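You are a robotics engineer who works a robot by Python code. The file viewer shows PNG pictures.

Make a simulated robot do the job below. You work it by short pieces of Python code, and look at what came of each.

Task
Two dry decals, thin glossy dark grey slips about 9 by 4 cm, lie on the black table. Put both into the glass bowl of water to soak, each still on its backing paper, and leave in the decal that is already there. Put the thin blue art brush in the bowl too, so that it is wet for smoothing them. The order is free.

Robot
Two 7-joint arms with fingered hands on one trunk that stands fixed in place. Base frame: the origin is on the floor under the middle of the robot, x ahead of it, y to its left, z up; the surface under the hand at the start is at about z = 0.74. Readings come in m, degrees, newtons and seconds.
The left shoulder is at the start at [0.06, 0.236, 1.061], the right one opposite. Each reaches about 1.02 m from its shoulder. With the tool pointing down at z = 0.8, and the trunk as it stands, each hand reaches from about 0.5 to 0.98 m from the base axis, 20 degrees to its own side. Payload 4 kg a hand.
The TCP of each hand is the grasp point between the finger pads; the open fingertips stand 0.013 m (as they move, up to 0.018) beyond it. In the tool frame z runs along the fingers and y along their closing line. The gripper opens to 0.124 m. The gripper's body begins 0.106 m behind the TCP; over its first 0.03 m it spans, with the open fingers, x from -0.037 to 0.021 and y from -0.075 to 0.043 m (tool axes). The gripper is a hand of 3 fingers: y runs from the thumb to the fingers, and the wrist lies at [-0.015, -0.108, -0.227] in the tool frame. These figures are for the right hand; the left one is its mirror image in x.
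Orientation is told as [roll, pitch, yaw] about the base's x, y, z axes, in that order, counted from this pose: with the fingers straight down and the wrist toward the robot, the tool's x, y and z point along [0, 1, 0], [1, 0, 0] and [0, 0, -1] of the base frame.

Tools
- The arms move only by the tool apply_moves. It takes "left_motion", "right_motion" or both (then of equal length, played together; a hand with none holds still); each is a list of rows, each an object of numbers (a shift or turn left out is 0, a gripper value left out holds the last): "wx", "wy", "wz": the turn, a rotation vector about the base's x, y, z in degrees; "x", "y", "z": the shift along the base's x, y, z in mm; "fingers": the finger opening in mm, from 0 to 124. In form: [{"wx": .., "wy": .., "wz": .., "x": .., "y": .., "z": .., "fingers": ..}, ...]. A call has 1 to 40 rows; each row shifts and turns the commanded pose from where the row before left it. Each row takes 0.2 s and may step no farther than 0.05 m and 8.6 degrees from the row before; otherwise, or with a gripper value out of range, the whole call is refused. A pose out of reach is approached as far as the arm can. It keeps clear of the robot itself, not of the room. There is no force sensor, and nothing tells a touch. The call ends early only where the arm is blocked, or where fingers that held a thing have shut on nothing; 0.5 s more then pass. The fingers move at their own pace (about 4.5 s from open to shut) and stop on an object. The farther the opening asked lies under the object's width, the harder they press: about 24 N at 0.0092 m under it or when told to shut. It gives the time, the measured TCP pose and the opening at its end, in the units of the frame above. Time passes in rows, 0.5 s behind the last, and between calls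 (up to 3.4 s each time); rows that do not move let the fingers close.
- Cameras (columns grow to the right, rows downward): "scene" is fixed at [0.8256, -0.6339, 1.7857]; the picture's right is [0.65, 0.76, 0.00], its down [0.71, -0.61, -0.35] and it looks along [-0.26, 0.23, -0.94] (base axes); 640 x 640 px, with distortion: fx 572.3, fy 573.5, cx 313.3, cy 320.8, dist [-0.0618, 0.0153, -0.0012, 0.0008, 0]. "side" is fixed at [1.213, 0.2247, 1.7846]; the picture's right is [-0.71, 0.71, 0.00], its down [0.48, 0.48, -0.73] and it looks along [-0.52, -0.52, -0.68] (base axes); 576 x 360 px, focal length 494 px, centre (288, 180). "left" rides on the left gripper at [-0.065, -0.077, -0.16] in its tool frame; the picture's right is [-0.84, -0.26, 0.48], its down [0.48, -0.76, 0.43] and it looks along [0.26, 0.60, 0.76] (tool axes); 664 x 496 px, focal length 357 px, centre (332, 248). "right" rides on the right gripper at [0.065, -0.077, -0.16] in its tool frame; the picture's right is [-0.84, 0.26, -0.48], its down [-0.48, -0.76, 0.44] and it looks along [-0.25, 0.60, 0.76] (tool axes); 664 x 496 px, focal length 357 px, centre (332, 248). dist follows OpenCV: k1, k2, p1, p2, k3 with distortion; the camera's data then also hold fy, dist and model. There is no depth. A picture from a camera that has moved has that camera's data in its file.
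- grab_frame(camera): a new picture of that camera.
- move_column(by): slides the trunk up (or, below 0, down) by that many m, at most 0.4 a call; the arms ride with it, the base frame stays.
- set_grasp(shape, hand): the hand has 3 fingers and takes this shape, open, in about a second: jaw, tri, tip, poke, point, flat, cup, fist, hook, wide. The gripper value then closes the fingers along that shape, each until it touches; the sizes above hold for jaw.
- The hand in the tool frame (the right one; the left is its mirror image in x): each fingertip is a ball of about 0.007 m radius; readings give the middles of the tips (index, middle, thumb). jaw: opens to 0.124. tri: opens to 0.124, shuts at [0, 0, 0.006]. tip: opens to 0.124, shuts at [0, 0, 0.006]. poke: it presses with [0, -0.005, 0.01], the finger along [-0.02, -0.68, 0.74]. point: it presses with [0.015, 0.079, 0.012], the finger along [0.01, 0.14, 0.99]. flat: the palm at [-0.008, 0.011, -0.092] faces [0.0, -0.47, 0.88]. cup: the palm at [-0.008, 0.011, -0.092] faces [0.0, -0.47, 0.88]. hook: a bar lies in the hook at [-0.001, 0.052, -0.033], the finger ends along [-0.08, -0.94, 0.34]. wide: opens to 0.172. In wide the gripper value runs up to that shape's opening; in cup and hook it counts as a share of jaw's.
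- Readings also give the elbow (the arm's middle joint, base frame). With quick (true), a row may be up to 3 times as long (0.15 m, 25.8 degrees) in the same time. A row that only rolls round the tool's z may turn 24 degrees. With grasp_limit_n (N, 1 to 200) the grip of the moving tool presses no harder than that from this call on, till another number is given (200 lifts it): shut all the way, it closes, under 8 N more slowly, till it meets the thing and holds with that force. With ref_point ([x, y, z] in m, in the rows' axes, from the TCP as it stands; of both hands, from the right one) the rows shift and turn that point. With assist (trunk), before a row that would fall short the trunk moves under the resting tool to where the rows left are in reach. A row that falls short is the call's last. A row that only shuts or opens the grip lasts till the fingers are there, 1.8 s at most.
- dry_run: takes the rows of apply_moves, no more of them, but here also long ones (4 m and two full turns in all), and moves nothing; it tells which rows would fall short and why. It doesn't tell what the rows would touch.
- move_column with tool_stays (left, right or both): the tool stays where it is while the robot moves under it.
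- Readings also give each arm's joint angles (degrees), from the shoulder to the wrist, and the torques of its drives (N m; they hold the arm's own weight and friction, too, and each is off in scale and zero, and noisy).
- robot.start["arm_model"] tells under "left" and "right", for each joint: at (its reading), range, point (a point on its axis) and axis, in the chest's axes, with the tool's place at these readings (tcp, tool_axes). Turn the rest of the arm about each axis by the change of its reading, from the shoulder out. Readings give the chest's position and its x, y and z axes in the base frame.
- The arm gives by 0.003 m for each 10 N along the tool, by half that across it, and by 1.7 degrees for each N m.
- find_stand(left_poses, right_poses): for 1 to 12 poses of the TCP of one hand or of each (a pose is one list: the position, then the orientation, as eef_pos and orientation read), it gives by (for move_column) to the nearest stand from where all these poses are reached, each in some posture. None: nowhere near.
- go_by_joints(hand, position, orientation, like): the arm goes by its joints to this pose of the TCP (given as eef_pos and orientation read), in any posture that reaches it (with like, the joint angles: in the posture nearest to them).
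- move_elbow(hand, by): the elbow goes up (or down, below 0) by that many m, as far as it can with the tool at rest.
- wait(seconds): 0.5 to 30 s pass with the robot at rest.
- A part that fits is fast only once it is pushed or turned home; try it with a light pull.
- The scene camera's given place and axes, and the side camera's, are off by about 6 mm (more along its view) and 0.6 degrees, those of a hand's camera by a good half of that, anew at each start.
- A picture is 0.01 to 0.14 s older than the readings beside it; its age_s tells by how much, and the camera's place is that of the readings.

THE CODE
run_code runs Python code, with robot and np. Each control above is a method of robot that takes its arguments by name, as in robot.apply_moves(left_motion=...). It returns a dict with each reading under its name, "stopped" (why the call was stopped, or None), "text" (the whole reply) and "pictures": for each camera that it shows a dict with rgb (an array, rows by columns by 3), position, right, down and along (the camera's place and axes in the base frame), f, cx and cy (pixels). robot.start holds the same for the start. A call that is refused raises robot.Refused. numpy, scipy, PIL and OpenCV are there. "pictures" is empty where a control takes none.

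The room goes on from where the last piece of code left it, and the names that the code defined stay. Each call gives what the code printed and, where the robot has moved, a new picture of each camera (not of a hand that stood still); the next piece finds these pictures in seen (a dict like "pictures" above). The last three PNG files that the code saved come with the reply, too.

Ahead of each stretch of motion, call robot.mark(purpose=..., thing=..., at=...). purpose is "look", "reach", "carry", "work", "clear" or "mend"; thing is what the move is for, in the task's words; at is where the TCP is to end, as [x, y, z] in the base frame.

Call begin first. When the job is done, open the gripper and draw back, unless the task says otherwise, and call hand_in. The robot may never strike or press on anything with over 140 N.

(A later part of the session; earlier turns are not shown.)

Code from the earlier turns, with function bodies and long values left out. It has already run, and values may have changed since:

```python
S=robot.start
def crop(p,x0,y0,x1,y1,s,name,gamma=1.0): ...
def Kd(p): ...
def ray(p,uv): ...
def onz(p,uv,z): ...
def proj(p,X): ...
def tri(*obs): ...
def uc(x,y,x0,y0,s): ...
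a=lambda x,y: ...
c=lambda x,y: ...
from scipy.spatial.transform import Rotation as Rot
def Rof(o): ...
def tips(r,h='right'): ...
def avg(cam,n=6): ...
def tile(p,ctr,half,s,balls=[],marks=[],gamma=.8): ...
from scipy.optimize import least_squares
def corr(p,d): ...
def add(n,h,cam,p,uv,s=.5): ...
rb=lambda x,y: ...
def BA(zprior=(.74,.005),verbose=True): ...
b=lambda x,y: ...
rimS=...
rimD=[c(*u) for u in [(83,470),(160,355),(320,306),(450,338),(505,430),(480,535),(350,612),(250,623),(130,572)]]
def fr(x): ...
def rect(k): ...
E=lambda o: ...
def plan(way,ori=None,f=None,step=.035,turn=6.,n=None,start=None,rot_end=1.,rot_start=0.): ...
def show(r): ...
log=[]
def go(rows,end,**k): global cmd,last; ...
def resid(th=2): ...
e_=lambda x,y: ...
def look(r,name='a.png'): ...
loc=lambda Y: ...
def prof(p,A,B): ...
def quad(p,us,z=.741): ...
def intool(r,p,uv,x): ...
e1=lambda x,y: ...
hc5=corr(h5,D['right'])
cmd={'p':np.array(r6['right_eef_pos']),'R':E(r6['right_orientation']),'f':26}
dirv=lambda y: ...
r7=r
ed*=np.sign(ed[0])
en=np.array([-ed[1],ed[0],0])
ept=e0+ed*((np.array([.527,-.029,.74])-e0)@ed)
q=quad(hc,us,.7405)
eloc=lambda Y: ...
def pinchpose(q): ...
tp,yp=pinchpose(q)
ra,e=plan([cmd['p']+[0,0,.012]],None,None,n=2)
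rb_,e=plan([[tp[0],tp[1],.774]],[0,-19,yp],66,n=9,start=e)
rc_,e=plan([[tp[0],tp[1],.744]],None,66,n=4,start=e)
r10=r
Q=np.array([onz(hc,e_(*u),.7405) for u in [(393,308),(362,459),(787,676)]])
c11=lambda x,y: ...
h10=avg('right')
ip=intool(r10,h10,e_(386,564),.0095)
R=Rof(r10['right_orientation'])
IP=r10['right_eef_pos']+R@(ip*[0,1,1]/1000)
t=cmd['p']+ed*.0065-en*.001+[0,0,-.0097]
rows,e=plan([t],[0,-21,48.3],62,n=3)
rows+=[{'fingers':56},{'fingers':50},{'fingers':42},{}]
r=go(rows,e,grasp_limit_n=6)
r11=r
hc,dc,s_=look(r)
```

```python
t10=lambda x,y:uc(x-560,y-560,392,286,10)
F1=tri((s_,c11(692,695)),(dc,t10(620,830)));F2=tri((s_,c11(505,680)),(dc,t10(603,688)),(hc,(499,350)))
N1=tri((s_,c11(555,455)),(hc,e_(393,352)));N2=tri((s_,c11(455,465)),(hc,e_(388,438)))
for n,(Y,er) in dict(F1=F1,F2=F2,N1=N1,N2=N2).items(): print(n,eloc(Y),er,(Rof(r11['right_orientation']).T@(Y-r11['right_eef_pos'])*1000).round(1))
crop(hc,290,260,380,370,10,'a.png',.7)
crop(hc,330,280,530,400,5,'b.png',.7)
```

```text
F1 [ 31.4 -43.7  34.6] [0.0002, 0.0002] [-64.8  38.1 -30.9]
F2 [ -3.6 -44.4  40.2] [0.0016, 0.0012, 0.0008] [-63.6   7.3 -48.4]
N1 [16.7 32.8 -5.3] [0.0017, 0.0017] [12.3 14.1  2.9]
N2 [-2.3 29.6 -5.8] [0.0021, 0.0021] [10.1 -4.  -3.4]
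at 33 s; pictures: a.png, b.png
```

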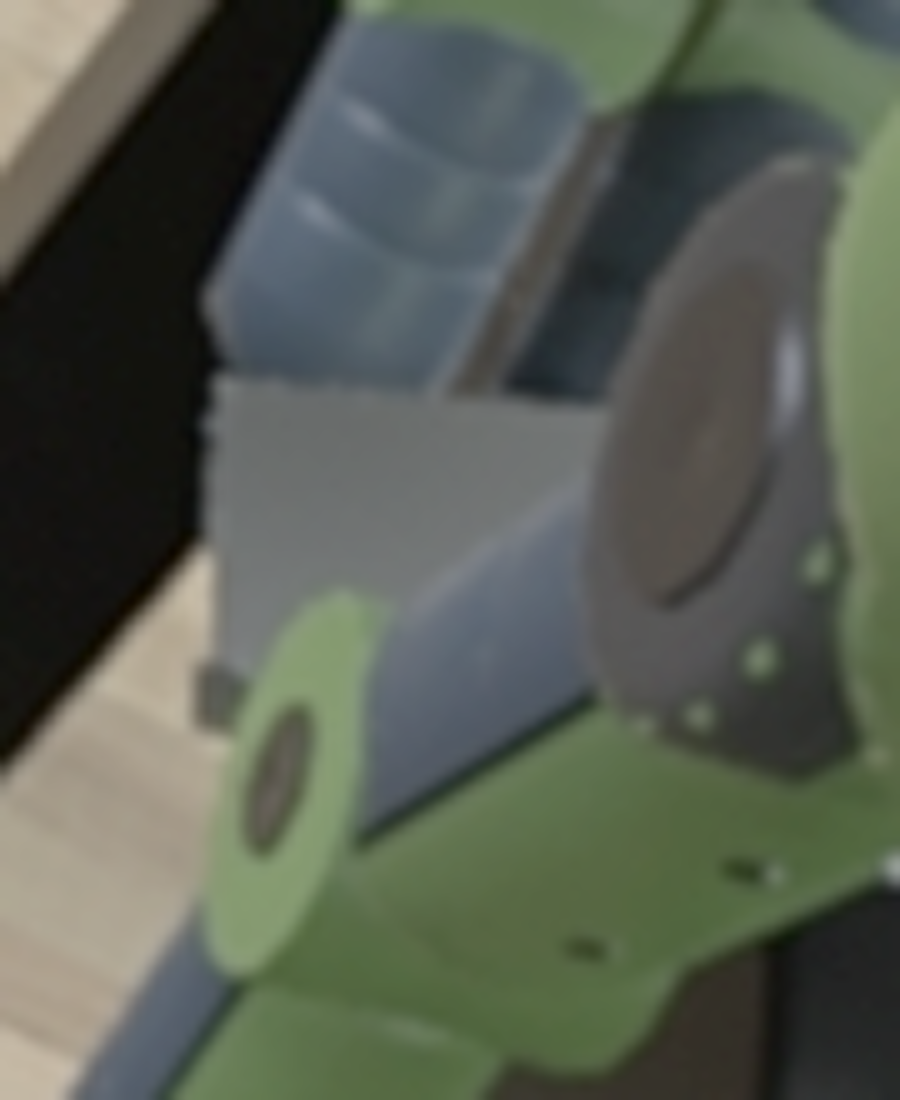

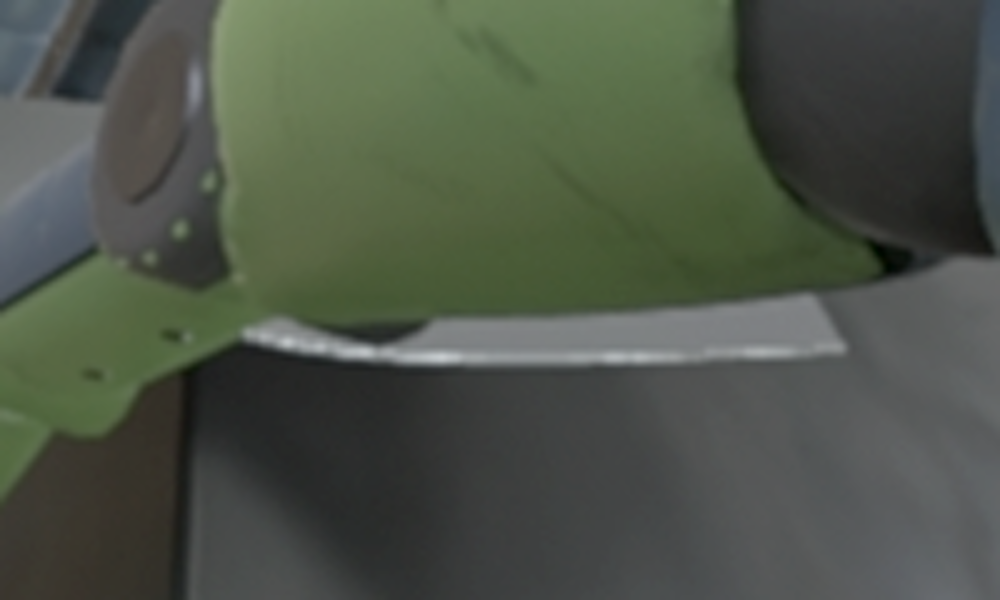

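```python
robot.mark(purpose='carry',thing='first dry decal',at=[.79,-.485,.795])
p0=cmd['p']
rows,e=plan([p0+[0,0,.02],p0+[0,0,.042],p0-en*.03+[0,0,.075],[.60,-.17,.86]],[0,-18,25],None,step=.035,rot_start=.25)
print(len(rows),robot.dry_run(right_motion=rows)['text'])
r=go(rows,e);r12=r
hc,dc,s_=look(r)
crop(hc,240,180,540,496,3,'b.png',.8)
```

```text
10 every row is in reach
right fingertips at the last pose, as now bent (base frame): [[0.619, -0.151, 0.861], [0.627, -0.166, 0.861], [0.583, -0.177, 0.844]]
stopped None t 35.5
  eef_pos [0.5993, -0.1678, 0.8577]
  orientation [0.1, -17.6, 25.0]
  opening 0.0324
  fingertips [[0.0083, 0.0246, 0.0051], [-0.0094, 0.025, 0.0055], [-0.0008, -0.023, 0.0076]]
  joint angles [2.7, 29.7, -0.8, 131.1, -20.4, -30.2, -15.2]
  joint torques [-6.67, -17.14, 2.88, -4.37, 0.06, -0.93, 0.0]
  elbow [0.2918, -0.3586, 1.364]
  cmd [ 0.6  -0.17  0.86] chest [0.0011, -0.0006, 1.0611]
[[ 0.6184 -0.1497  0.8603]
 [ 0.6264 -0.1655  0.86  ]
 [ 0.5818 -0.1768  0.8435]]
at 36 s; pictures: scene, right, side, a.png, b.png
```

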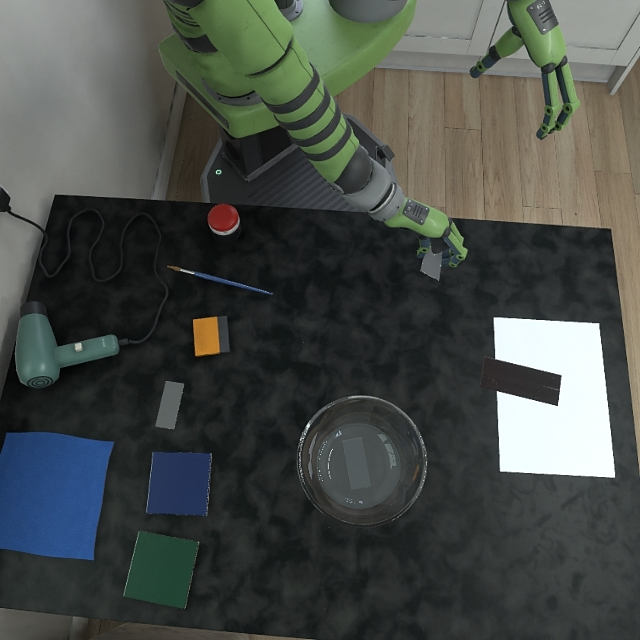

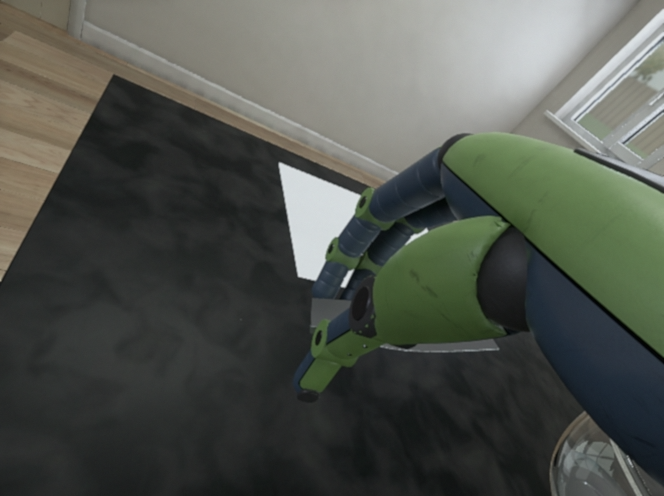

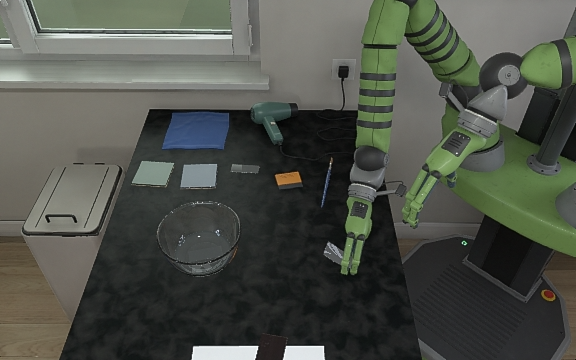

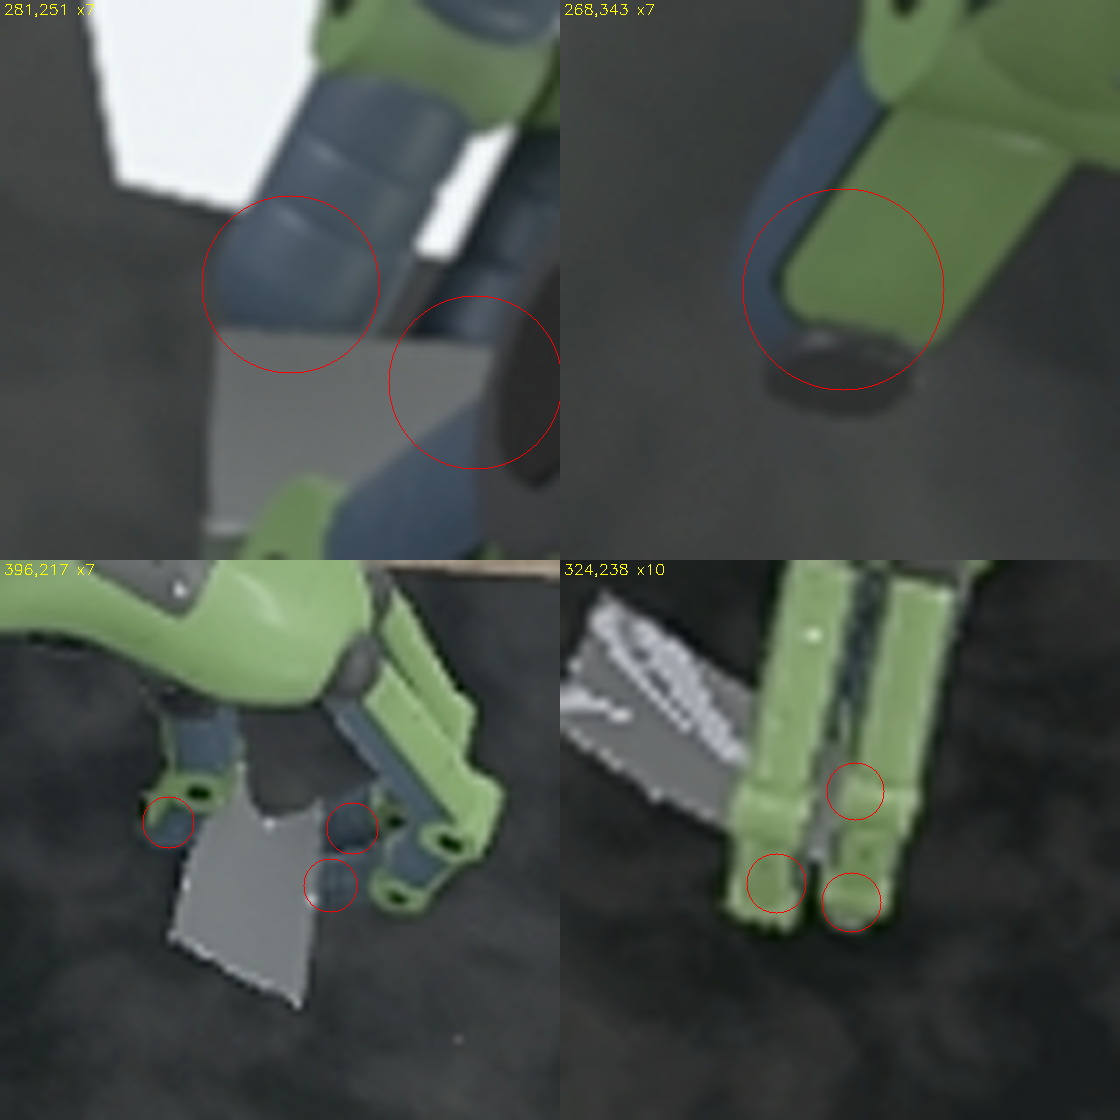

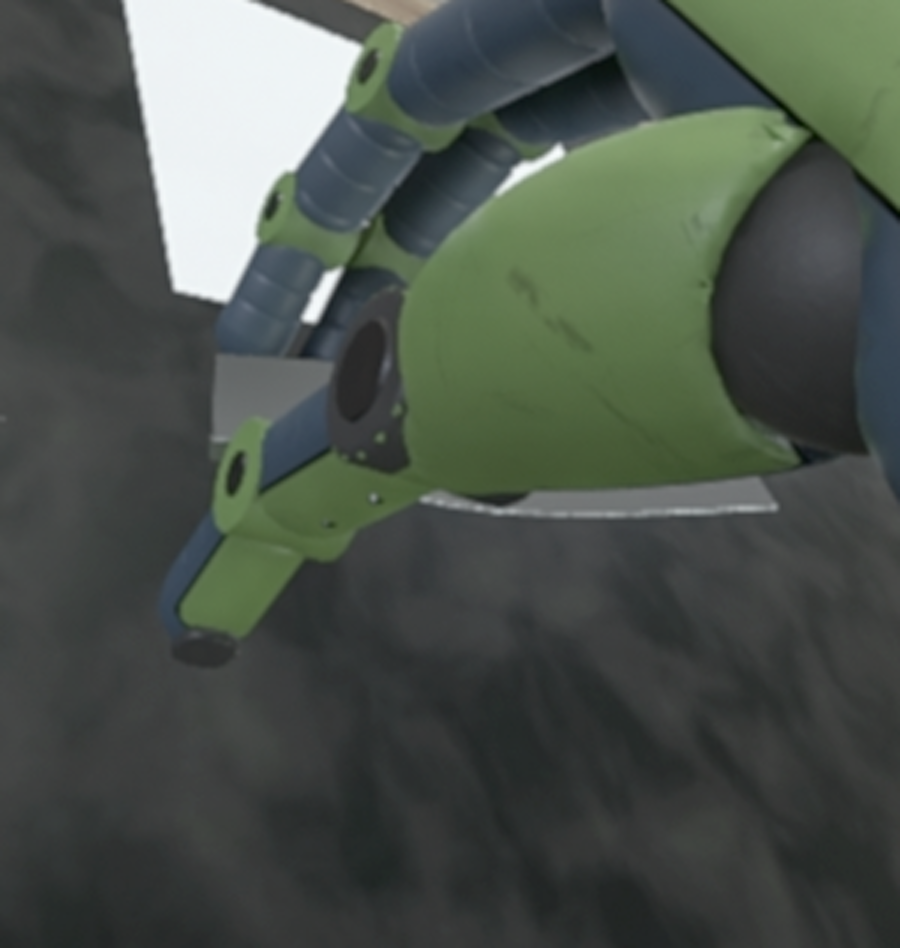

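```python
BC=np.array([.786,-.508,0])
s=least_squares(lambda x:np.r_[[np.linalg.norm(onz(s_,u,x[2])[:2]-x[:2])-x[3] for u in rimS],[np.linalg.norm(onz(dc,u,x[2])[:2]-x[:2])-x[3] for u in rimD]],[.78,-.5,.85,.11]);RIM=s.x;print(RIM);BC=np.r_[RIM[:2],0]
yb=20
t=BC+dirv(yb+90)*.028+dirv(yb)*0.0;t[2]=.79
rows,e=plan([[.68,-.31,.905],[t[0]-.012,t[1]+.025,.895],[t[0],t[1],.85],t],[6,-10,yb],None,step=.04)
print(len(rows),robot.dry_run(right_motion=rows)['text'])
robot.mark(purpose='carry',thing='first dry decal',at=[float(x) for x in t])
r=go(rows,e);r13=r
hc,dc,s_=look(r)
crop(s_,280,370,450,540,6,'b.png',.8)
```

```text
[ 0.7871 -0.5086  0.8465  0.1063]
15 every row is in reach
right fingertips at the last pose, as now bent (base frame): [[0.798, -0.464, 0.788], [0.805, -0.48, 0.787], [0.758, -0.487, 0.777]]
stopped None t 40.0
  eef_pos [0.7779, -0.4802, 0.7891]
  orientation [5.9, -9.8, 19.9]
  opening 0.0325
  fingertips [[0.0083, 0.0246, 0.0051], [-0.0094, 0.025, 0.0055], [-0.0008, -0.023, 0.0076]]
  joint angles [58.6, 70.2, 65.2, 67.6, -55.6, 35.1, -28.5]
  joint torques [-7.9, -27.02, 8.78, -0.94, 0.42, -0.81, 0.08]
  elbow [0.288, -0.5622, 1.0659]
  cmd [ 0.7775 -0.4823  0.79  ] chest [0.0024, -0.002, 1.0627]
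[[ 0.7984 -0.4634  0.7891]
 [ 0.8051 -0.4797  0.787 ]
 [ 0.7578 -0.4875  0.7777]]
at 40 s; pictures: scene, right, side, a.png, b.png
```

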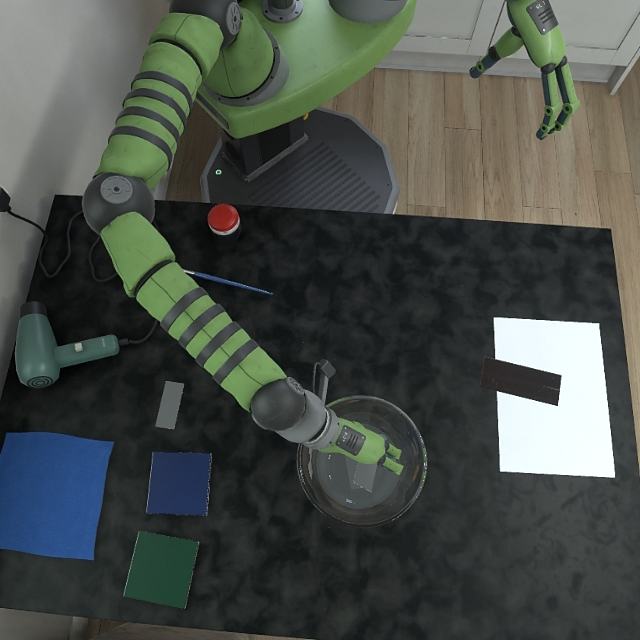

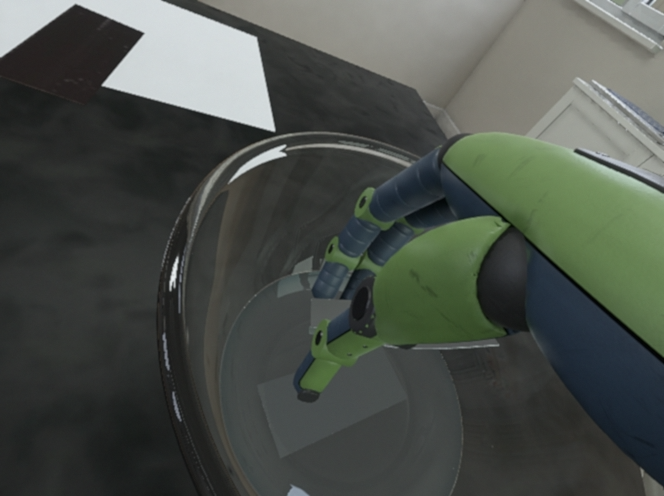

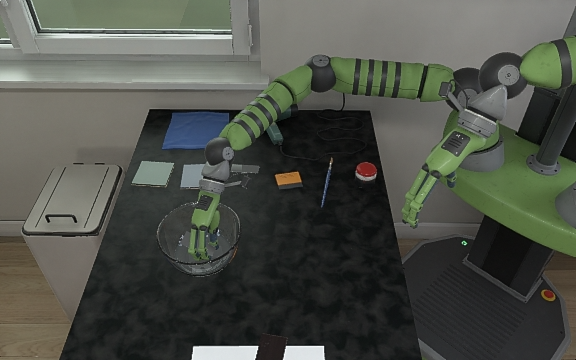

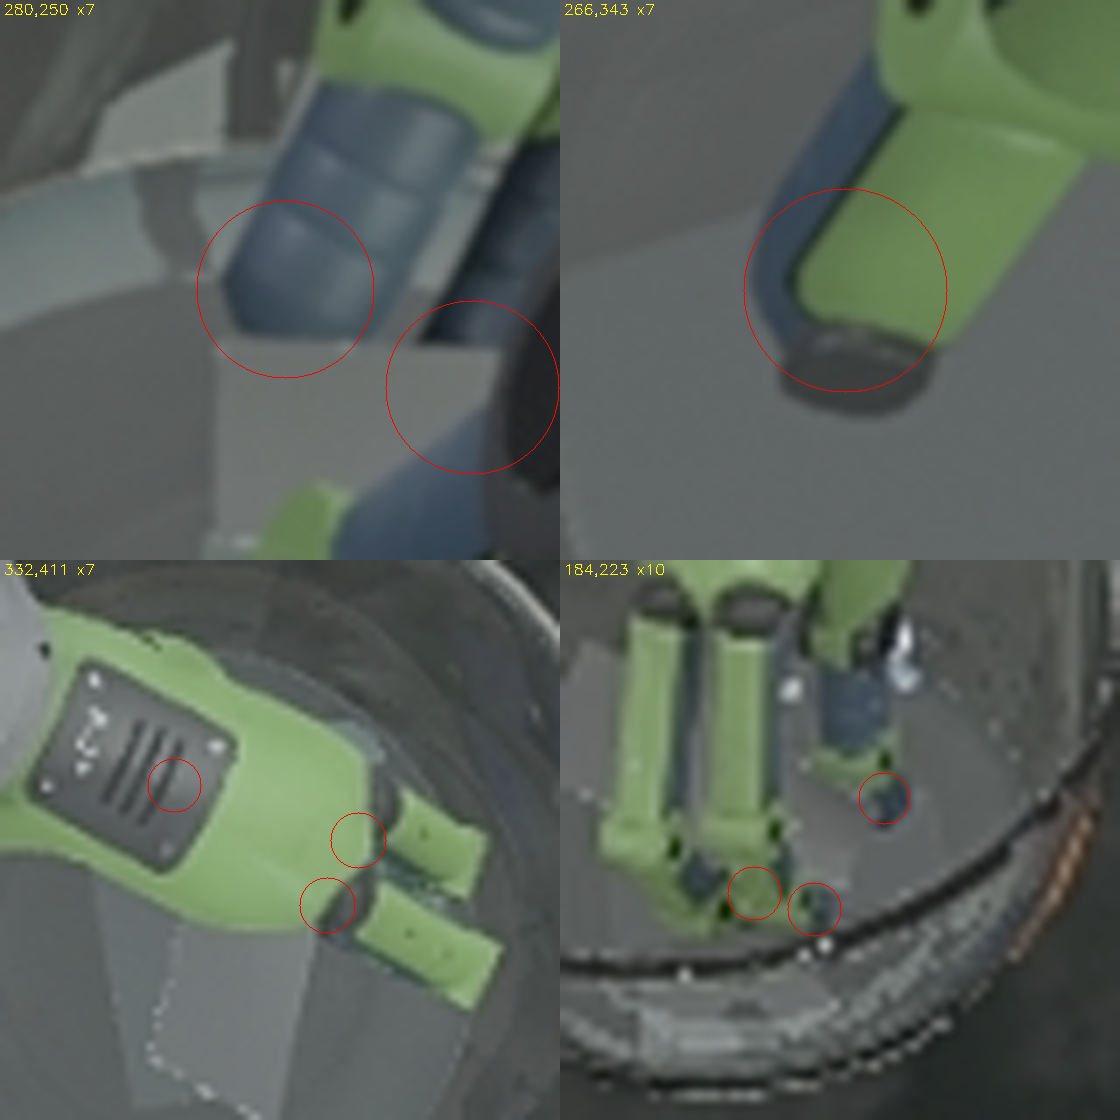

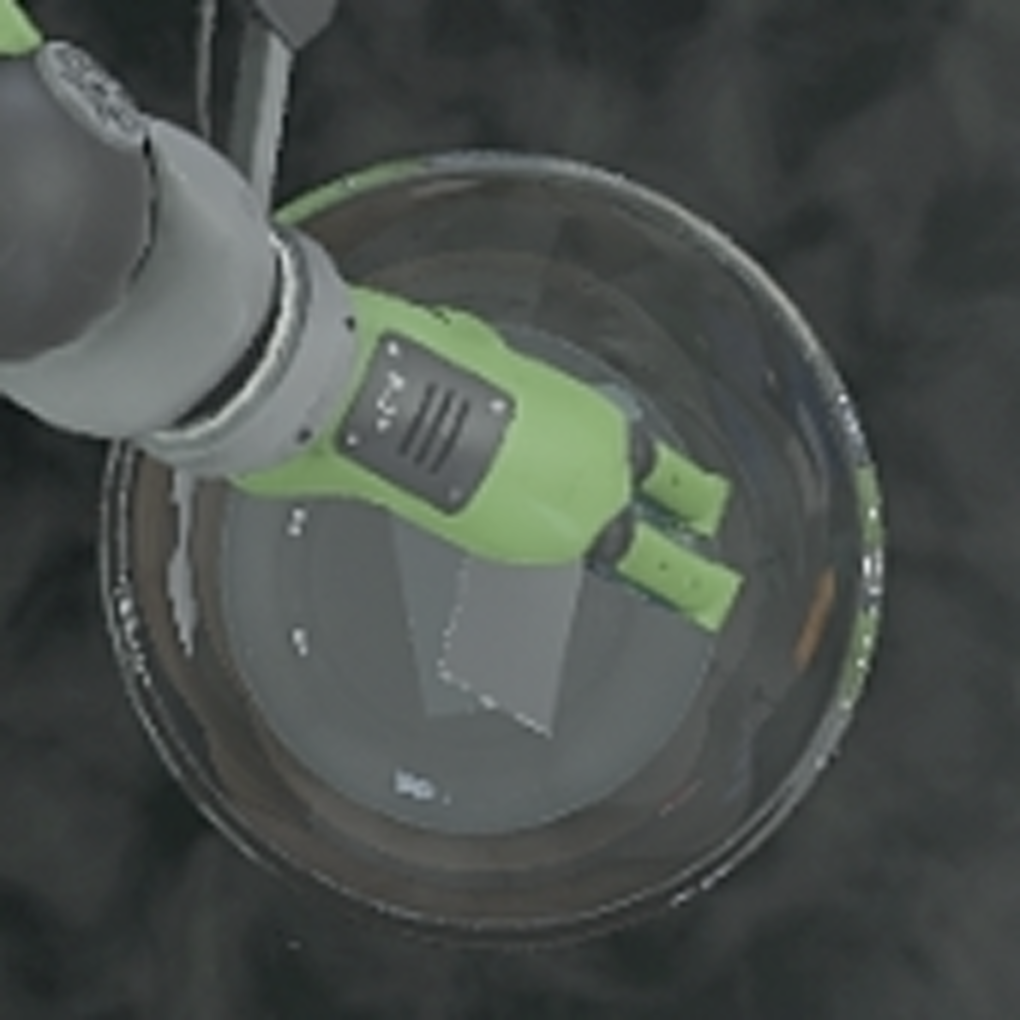

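```python
robot.mark(purpose='clear',thing='first dry decal',at=[float(x) for x in cmd['p']])
rows=[{'fingers':66}];e=dict(cmd,f=66)
r=go(rows,e);r14=r
hc,dc,s_=look(r)
crop(hc,180,230,500,496,3,'a.png',.8)
crop(s_,280,370,450,540,6,'b.png',.8)
```

```text
stopped None t 41.0
  eef_pos [0.778, -0.4803, 0.7893]
  orientation [5.9, -9.8, 19.9]
  opening 0.0649
  fingertips [[0.0082, 0.04, 0.0051], [-0.0095, 0.04, 0.0052], [0.0001, -0.0399, 0.0059]]
  joint angles [58.6, 70.2, 65.2, 67.6, -55.6, 35.1, -28.5]
  joint torques [-7.64, -26.54, 9.04, -1.13, 0.44, -0.73, 0.05]
  elbow [0.2876, -0.5636, 1.0683]
  cmd [ 0.7775 -0.4823  0.79  ] chest [0.0024, -0.002, 1.0627]
[[ 0.8128 -0.4585  0.7919]
 [ 0.8191 -0.4749  0.79  ]
 [ 0.7417 -0.4927  0.7767]]
at 41 s; pictures: scene, right, side, a.png, b.png
```

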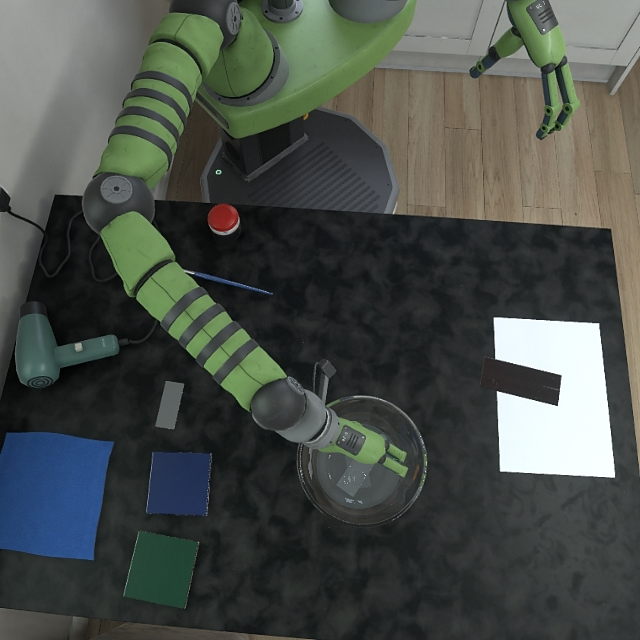

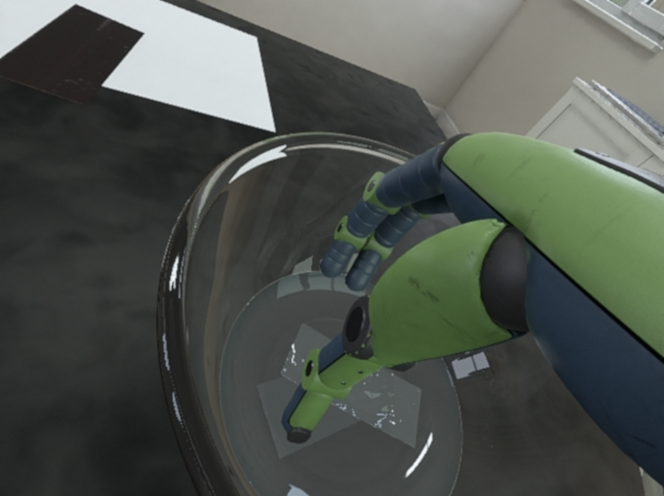

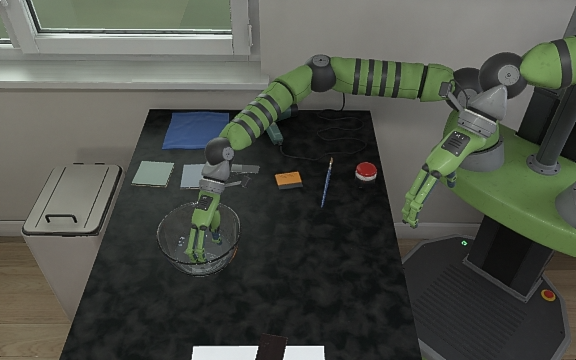

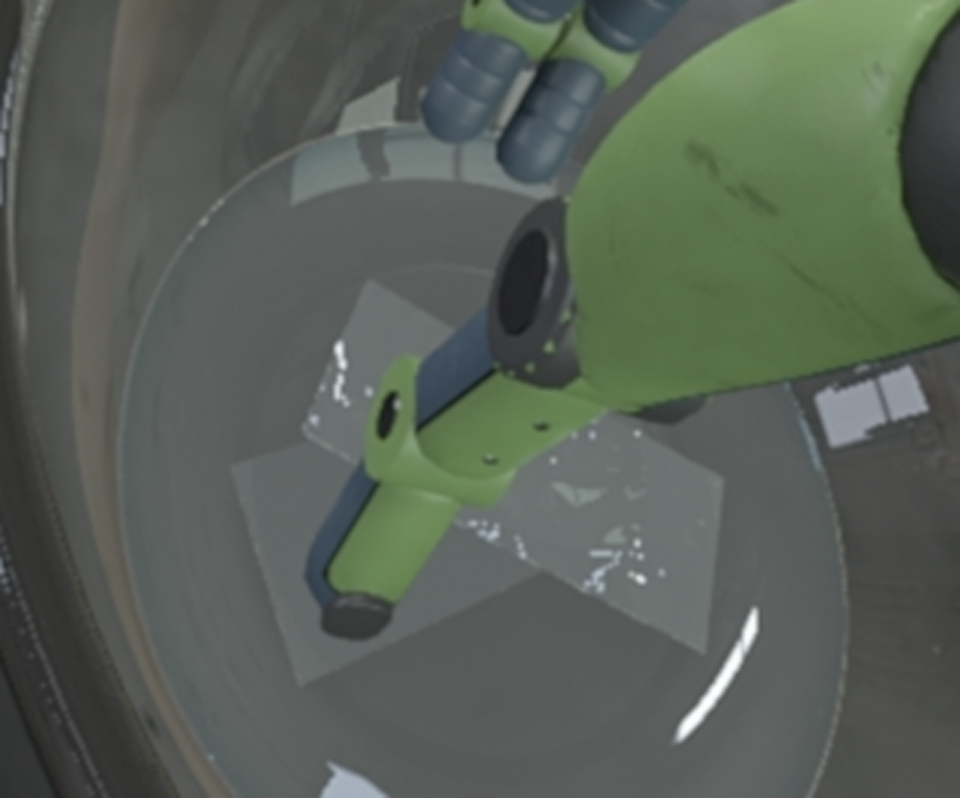

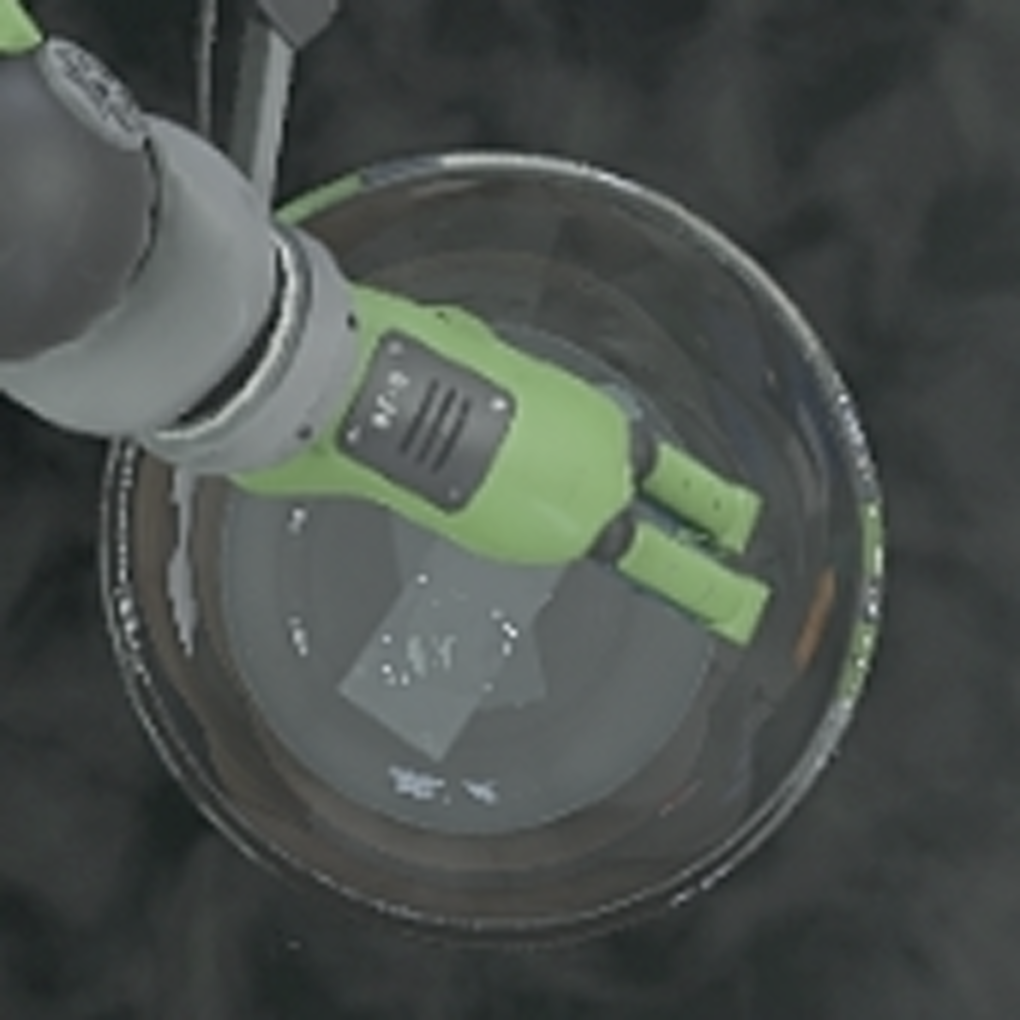

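```python
AM=S['arm_model']['right']
def fk(qd,chest=np.array([.002,-.001,1.06])):
    R=np.eye(3);t=np.zeros(3);P_=[];A_=[]
    for i in range(7):
        p=np.array(AM['point'][i]);ax=np.array(AM['axis'][i]);P_.append(R@p+t+chest);A_.append(R@ax)
        Ri=Rot.from_rotvec(ax*np.radians(qd[i]-AM['at'][i])).as_matrix()
        t=R@(p-Ri@p)+t;R=R@Ri
    return R@AM['tcp']+t+chest,R@np.array(AM['tool_axes']).T,np.array(P_),np.array(A_)
def sim(q0,rows,chest=np.array([.002,-.001,1.06])):
    q=np.array(q0,float);out=[]
    for r_ in rows:
        tw=np.r_[[r_.get(k,0)/1000 for k in 'xyz'],np.radians([r_.get(k,0) for k in ('wx','wy','wz')])]/10
        for j in range(10):
            p,R,P_,A_=fk(q,chest);J=np.vstack([np.cross(A_,p-P_).T,A_.T]);q+=np.degrees(np.linalg.pinv(J)@tw)
        out.append(fk(q,chest)[2][3])
    return q,np.array(out)
wall=lambda p:(np.array(p)[...,:2]-[-.0675,-.6276])@ed[:2]
for r_ in log: print(r_['right_joint angles'],round(float(wall(r_['right_elbow'])),3))
print('check',sim(r12['right_joint angles'],plan([[.68,-.31,.905],[.765,-.457,.895],[.7775,-.4823,.85],[.7775,-.4823,.79]],[6,-10,20],start={'p':np.array([.6,-.17,.86]),'R':E([0,-18,25]),'f':1})[0])[0])
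QB=np.array([onz(hc5,u,.741) for u in [e_(92,552),e_(516,856),(153,439)]]);cB=(QB[1]+QB[2])/2;print(cB,rect('B'))
for yw in (42,20,0):
    p0=cmd['p']
    rows,e=plan([p0+[0,0,.05],p0+[-.02,-.015,.095],[.62,-.6,.88],[cB[0]+.01,cB[1]+.007,.795],[cB[0],cB[1],.765]],[0,7,yw],6,step=.04,rot_start=.15)
    q_,el=sim(r14['right_joint angles'],rows);print(yw,q_.round(),wall(el).min(),el[-1])
```

```text
[37.4, 27.9, -9.0, 110.5, 22.0, -9.8, -33.3] 0.316
[42.0, 32.6, -4.6, 109.0, 18.5, -13.6, -31.3] 0.307
[40.2, 32.8, -6.8, 107.8, 20.1, -10.9, -31.9] 0.315
[42.2, 32.5, -4.5, 109.0, 18.5, -13.5, -31.3] 0.309
[80.0, 53.2, 52.2, 77.7, -24.1, 55.2, -89.3] 0.159
[78.0, 53.4, 50.0, 77.3, -25.3, 53.3, -86.6] 0.171
[74.8, 50.9, 46.6, 81.4, -26.0, 46.0, -77.5] 0.186
[66.6, 43.4, 40.7, 101.3, -27.7, 28.1, -62.7] 0.229
[-21.8, 47.6, -8.7, 119.6, -7.3, -8.2, -21.9] 0.596
[-2.6, 51.4, 1.8, 133.3, -28.2, -45.6, -24.8] 0.563
[-1.6, 54.1, 1.9, 132.0, -29.0, -48.6, -25.2] 0.572
[2.7, 29.7, -0.8, 131.1, -20.4, -30.2, -15.2] 0.444
[58.6, 70.2, 65.2, 67.6, -55.6, 35.1, -28.5] 0.297
[58.6, 70.2, 65.2, 67.6, -55.6, 35.1, -28.5] 0.296
check [ 58.9847  69.9766  64.8265  67.8018 -54.8944  34.938  -29.0413]
[ 0.4743 -0.6998  0.741 ] (array([ 0.4747, -0.7012,  0.7409]), np.float64(-48.18341107305493), np.float64(0.08890153820552502), np.float64(0.0372997479743091))
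42 [ 92.  64.  75.  80. -53.  61. -67.] 0.1034768664436132 [ 0.0851 -0.6333  1.0918]
20 [ 95.  58.  70.  87. -55.  45. -44.] 0.0956539583473352 [ 0.0698 -0.6293  1.129 ]
0 [ 93.  49.  59.  94. -58.  30. -18.] 0.11131028801712464 [ 0.0806 -0.6159  1.1818]
at 41 s; pictures: none, as the robot has not moved
```

```python
cB=np.array([.4745,-.7005,.741]);aB=-48.2
for yw in (0,-10,-20,-30):
    p0=cmd['p']
    rows,e=plan([p0+[0,0,.05],p0+[-.02,-.015,.095],[.62,-.6,.88],[cB[0]+.01,cB[1]+.007,.795],[cB[0],cB[1],.755]],[0,7,yw],6,step=.04,rot_start=.15)
    q_,el=sim(r14['right_joint angles'],rows);print(yw,q_.round(),wall(el).min(),el[-1])
    rd,e2=plan([[.518,-.625,.753],[.54,-.53,.753],[.537,-.033,.753]],start=e,step=.04)
    q_,el=sim(q_,rd);print('   ',q_.round(),wall(el).min(),el[-1])
    re,e3=plan([[.508,-.018,.774],[.513,-.0145,.734]],[0,-21,45],start=e2)
    q_,el=sim(q_,re);print('   ',q_.round(),wall(el).min(),el[-1])
```

```text
0 [ 92.  50.  59.  93. -59.  30. -18.] 0.10922024520039546 [ 0.0826 -0.6177  1.1755]
    [  20.   66.   49.  122. -120.   68.  105.] 0.11473406881008381 [ 0.421  -0.3788  1.1583]
    [  39.   70.   44.  134. -179.   43.   96.] 0.4164232884696346 [ 0.3755 -0.4809  1.0851]
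-10 [ 88.  45.  50.  96. -62.  22.  -2.] 0.12590632184733327 [ 0.1017 -0.605   1.2076]
    [  16.   64.   46.  121. -116.   71.  115.] 0.13776002059284706 [ 0.4244 -0.3575  1.1734]
    [  35.   67.   40.  134. -182.   43.  103.] 0.4332527684348278 [ 0.3838 -0.4654  1.1125]
-20 [ 80.  39.  38.  98. -66.  16.  17.] 0.14627079293496006 [ 0.1307 -0.5859  1.2399]
    [  12.   63.   43.  120. -111.   72.  125.] 0.17238346985004643 [ 0.426  -0.3334  1.1905]
    [  31.   64.   35.  134. -186.   43.  111.] 0.4524943118519502 [ 0.3914 -0.4458  1.1402]
-30 [ 69.  35.  23. 100. -74.  11.  40.] 0.16994701056797923 [ 0.1675 -0.5605  1.2675]
    [   7.   62.   39.  118. -106.   73.  133.] 0.2168693831988066 [ 0.4257 -0.3089  1.2064]
    [  26.   61.   30.  134. -190.   44.  119.] 0.47257570919439384 [ 0.3975 -0.4235  1.1661]
at 41 s; pictures: none, as the robot has not moved
```

```python
def ik(p,o,q0,j3=None,chest=np.array([.002,-.001,1.06])):
    def f(q):
        a_,R,_,_=fk(q,chest)
        return np.r_[(a_-p)*1000,Rot.from_matrix(R@Rof(o).T).as_rotvec()*300,(q-q0)*.002,[0 if j3 is None else q[2]-j3]]
    return least_squares(f,np.array(q0,float)).x
p0=cmd['p']
rl,el_=plan([p0+[0,0,.06],p0+[-.01,-.01,.11]],None,None,step=.04)
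qa,_=sim(r14['right_joint angles'],rl);print(qa.round())
for j3 in (25,35,45):
    pb=np.array([cB[0]+.005,cB[1]+.005,.80]);qb=ik(pb,[0,7,42],r7['right_joint angles'],j3)
    path=np.array([fk(qa+(qb-qa)*s)[0] for s in np.linspace(0,1,9)])
    st={'p':pb,'R':E([0,7,42]),'f':6}
    r0_,e=plan([[cB[0],cB[1],.753]],start=st)
    rd,e2=plan([[.518,-.625,.753],[.54,-.53,.753],[.537,-.033,.753]],start=e,step=.04)
    q_,el=sim(qb,r0_+rd)
    re,e3=plan([[.508,-.018,.774],[.513,-.0145,.734]],[0,-21,45],start=e2)
    print(j3,qb.round(),'wall',wall(el).min(),'edge',q_.round(),sim(q_,re)[0].round())
    if j3==35: print(path);QB_=qb
```

```text
[ 60.  61.  69.  69. -52.  42. -26.]
25 [ 69.  40.  25.  80.   2.  50. -98.] wall 0.20372008739976877 edge [-14.  47.  -0. 120.  25. -10. -58.] [ 19.  58.  23. 134. -15. -45. -50.]
35 [ 75.  42.  35.  80.  -7.  51. -92.] wall 0.1818391973739974 edge [-17.  47.  -3. 120.  14.  -9. -45.] [ 11.  56.  15. 134. -20. -48. -40.]
[[ 0.7685 -0.4903  0.9019]
 [ 0.738  -0.5167  0.8805]
 [ 0.7054 -0.5436  0.8612]
 [ 0.6709 -0.5707  0.8443]
 [ 0.6348 -0.5974  0.8301]
 [ 0.5973 -0.6234  0.8184]
 [ 0.5588 -0.6486  0.8096]
 [ 0.5194 -0.6726  0.8034]
 [ 0.4795 -0.6955  0.8   ]]
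45 [ 80.  45.  45.  80. -17.  52. -86.] wall 0.16038434661936216 edge [-20.  47.  -7. 120.   1.  -9. -31.] [  1.  54.   5. 134. -23. -51. -30.]
at 41 s; pictures: none, as the robot has not moved
```

```python
p0=cmd['p']
rl,e=plan([p0+[0,0,.055],p0+[-.025,-.02,.10],[.61,-.60,.885]],[2,0,30],None,step=.045,rot_start=.2)
for r_ in rl[3:]: r_['fingers']=6
e['f']=6
qa,el=sim(r14['right_joint angles'],rl)
pb=np.array([cB[0]+.003,cB[1]+.003,.795]);qb=ik(pb,[0,7,42],r7['right_joint angles'],38)
path=np.array([fk(qa+(qb-qa)*s)[0] for s in np.linspace(0,1,6)]);print(qa.round(),qb.round(),wall(el).min());print(path)
assert path[:,2].min()>.785
robot.mark(purpose='reach',thing='second dry decal',at=[float(cB[0]),float(cB[1]),.753])
r=go(rl,e)
assert r['stopped'] is None
r=robot.go_by_joints(hand='right',position=[float(x) for x in pb],orientation=[0,7,42],like=[float(x) for x in qb]);r15=r;log.append(r)
cmd={'p':pb.copy(),'R':E([0,7,42]),'f':6};show(r)
hc,dc,s_=look(r)
crop(hc,150,230,450,496,3,'a.png',.8)
crop(s_,280,370,450,540,6,'b.png',.8)
```

```text
[ 79.  56.  76.  80. -49.  54. -43.] [ 77.  43.  38.  79. -10.  51. -91.] 0.17276256011748897
[[ 0.6108 -0.5976  0.8871]
 [ 0.5877 -0.6079  0.8589]
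 [ 0.5626 -0.6234  0.8353]
 [ 0.5357 -0.6437  0.8167]
 [ 0.5074 -0.6685  0.8032]
 [ 0.4775 -0.6975  0.795 ]]
stopped None t 43.4
  eef_pos [0.6104, -0.5985, 0.8828]
  orientation [1.9, 0.1, 30.0]
  opening 0.0066
  fingertips [[0.0078, 0.0104, 0.0046], [-0.0091, 0.0103, 0.0062], [-0.0004, -0.01, 0.008]]
  joint angles [79.3, 55.8, 75.4, 80.2, -48.0, 53.6, -42.8]
  joint torques [-5.31, -24.91, 9.35, -2.61, 0.58, -0.4, -0.01]
  elbow [0.1611, -0.6089, 1.153]
  cmd [ 0.61  -0.6    0.885] chest [0.0018, -0.0013, 1.0599]
[[ 0.6154 -0.5864  0.8784]
 [ 0.6238 -0.6011  0.8763]
 [ 0.6018 -0.6036  0.8748]]
stopped None t 45.4
  eef_pos [0.4779, -0.6959, 0.7952]
  orientation [0.3, 6.9, 41.9]
  opening 0.0066
  fingertips [[0.0078, 0.0104, 0.0046], [-0.0091, 0.0103, 0.0062], [-0.0004, -0.01, 0.008]]
  joint angles [76.6, 42.7, 37.5, 79.5, -9.3, 50.7, -90.9]
  joint torques [-4.5, -25.54, 5.57, -5.38, 0.62, 0.2, 0.0]
  elbow [0.1512, -0.5922, 1.2208]
  cmd [ 0.4775 -0.6975  0.795 ] chest [0.0023, -0.0018, 1.0618]
[[ 0.48   -0.6835  0.7894]
 [ 0.491  -0.6963  0.7878]
 [ 0.47   -0.7034  0.7885]]
at 45 s; pictures: scene, right, side, a.png, b.png
```

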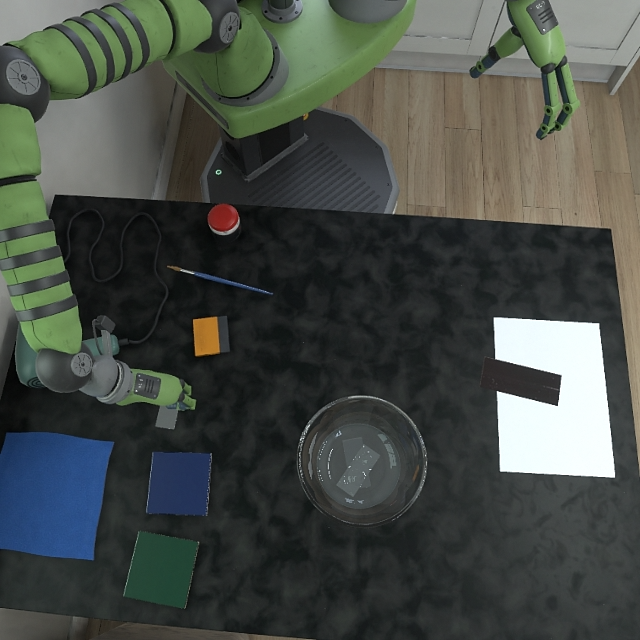

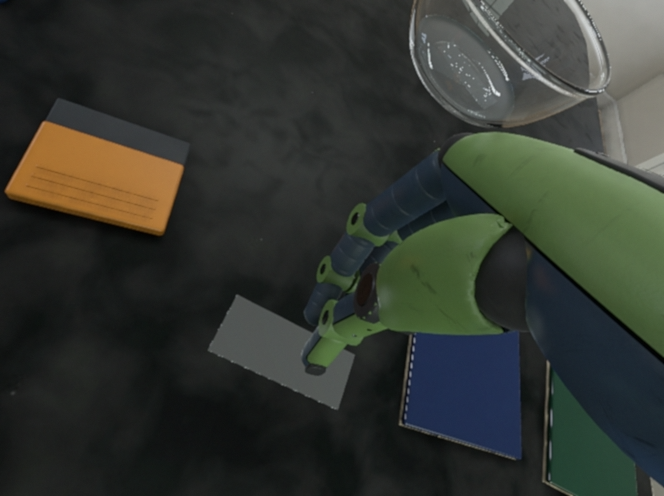

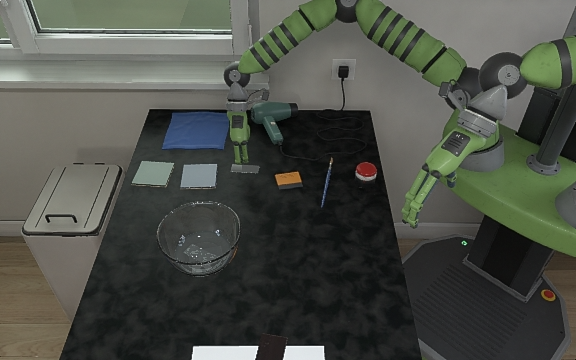

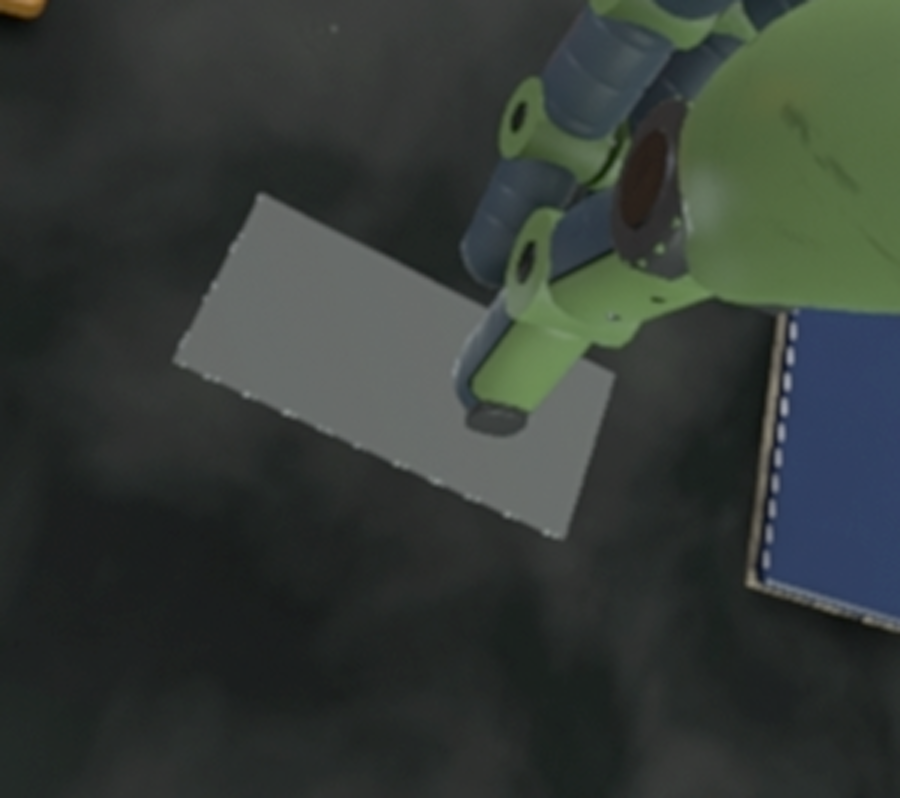

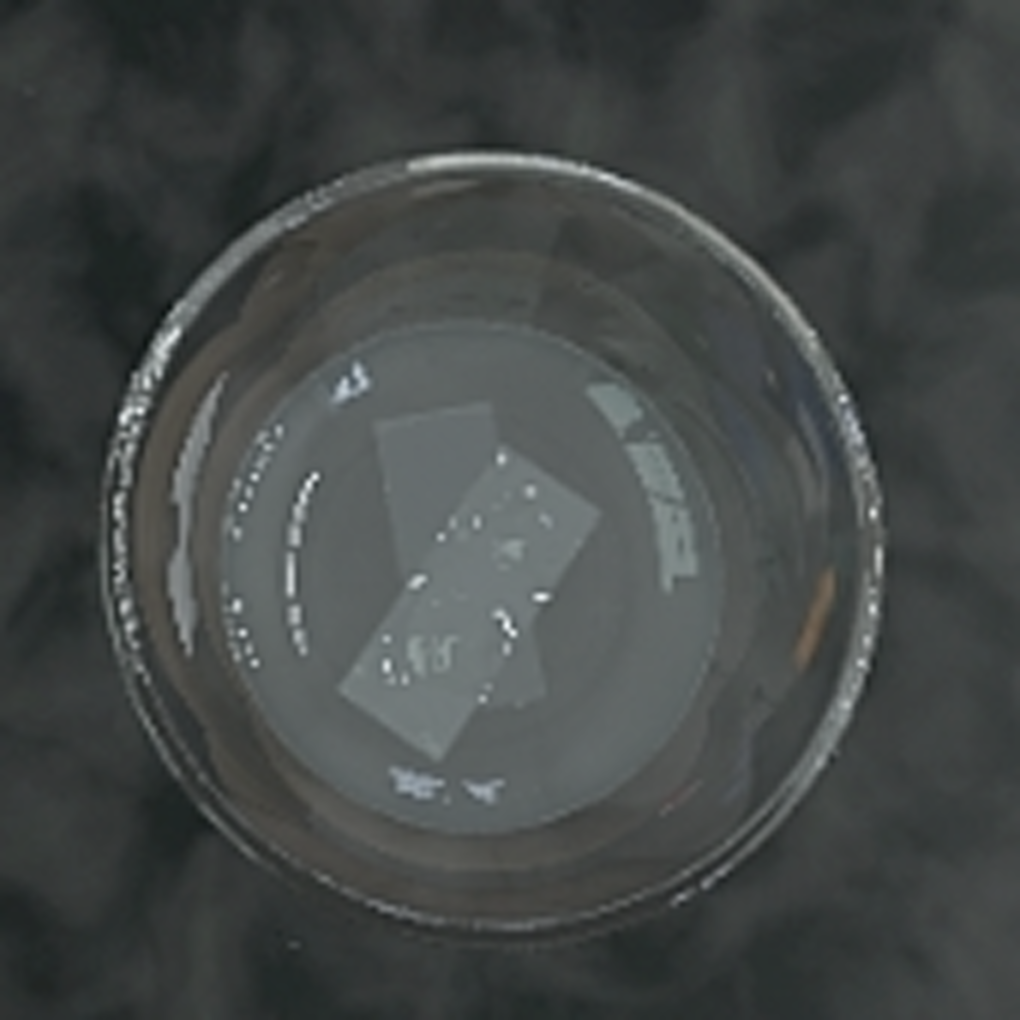

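```python
e2_=lambda x,y:uc(x,y,150,230,3)
q=quad(hc,[e2_(616,373),e2_(564,541),e2_(173,360),e2_(260,192)],.7405);print(q)
off=cmd['p']-np.array(r15['right_eef_pos'])
t0=q[0]+dirv(42)*.002+off;t0[2]=.7519
t1=ept-en*.0113+(t0-q[0])+[0,.001,0];t1[2]=.7521
print(t0,t1)
ra,e=plan([t0],None,None,n=5)
rd,e2=plan([[.518,-.625,.7519],[.54,-.53,.7519],[.54,-.3,.752],t1],[0,7,43],start=e,step=.036)
print(len(ra+rd),robot.dry_run(right_motion=ra+rd)['text'])
r=go(ra,e,grasp_limit_n=6)
assert r['stopped'] is None
robot.mark(purpose='work',thing='second dry decal',at=[float(x) for x in t1])
r=go(rd,e2);r16=r
hc,dc,s_=look(r)
crop(hc,180,180,480,496,3,'a.png',.8)
```

```text
(array([ 0.4747, -0.6998,  0.7405]), np.float64(-48.75427933443547), np.float64(0.08969988068941187), np.float64(0.03696437567822748))
[ 0.4758 -0.7001  0.7519] [ 0.5345 -0.0346  0.7521]
30 every row is in reach
right fingertips at the last pose, as now bent (base frame): [[0.536, -0.022, 0.746], [0.548, -0.035, 0.746], [0.527, -0.042, 0.745]]
stopped None t 46.7
  eef_pos [0.4772, -0.7008, 0.7542]
  orientation [0.0, 7.0, 42.0]
  opening 0.0067
  fingertips [[0.0077, 0.0094, 0.005], [-0.0091, 0.0103, 0.0062], [-0.0004, -0.01, 0.008]]
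  joint angles [76.3, 46.7, 36.3, 78.5, -10.4, 48.0, -92.4]
  joint torques [-3.12, -24.66, 5.05, -3.93, 0.28, 0.15, -0.02]
  elbow [0.1547, -0.6012, 1.1965]
  cmd [ 0.4758 -0.7001  0.7519] chest [0.0022, -0.0017, 1.0619]
[[ 0.4785 -0.6892  0.7481]
 [ 0.4903 -0.7012  0.7468]
 [ 0.4694 -0.7084  0.7475]]
stopped None t 52.3
  eef_pos [0.5355, -0.0339, 0.7525]
  orientation [0.1, 7.1, 42.7]
  opening 0.006
  fingertips [[0.0077, 0.0094, 0.005], [-0.0091, 0.0103, 0.0062], [0.0002, -0.0109, 0.0066]]
  joint angles [-18.1, 47.1, -4.7, 120.1, 6.9, -8.3, -38.1]
  joint torques [-7.24, -16.42, 2.64, -2.84, 0.08, -0.17, 0.07]
  elbow [0.3643, -0.2264, 1.3203]
  cmd [ 0.5345 -0.0346  0.7521] chest [0.0018, -0.0004, 1.0604]
[[ 0.5367 -0.0223  0.7464]
 [ 0.5486 -0.0342  0.7451]
 [ 0.5268 -0.0416  0.7473]]
at 52 s; pictures: scene, right, side, a.png
```

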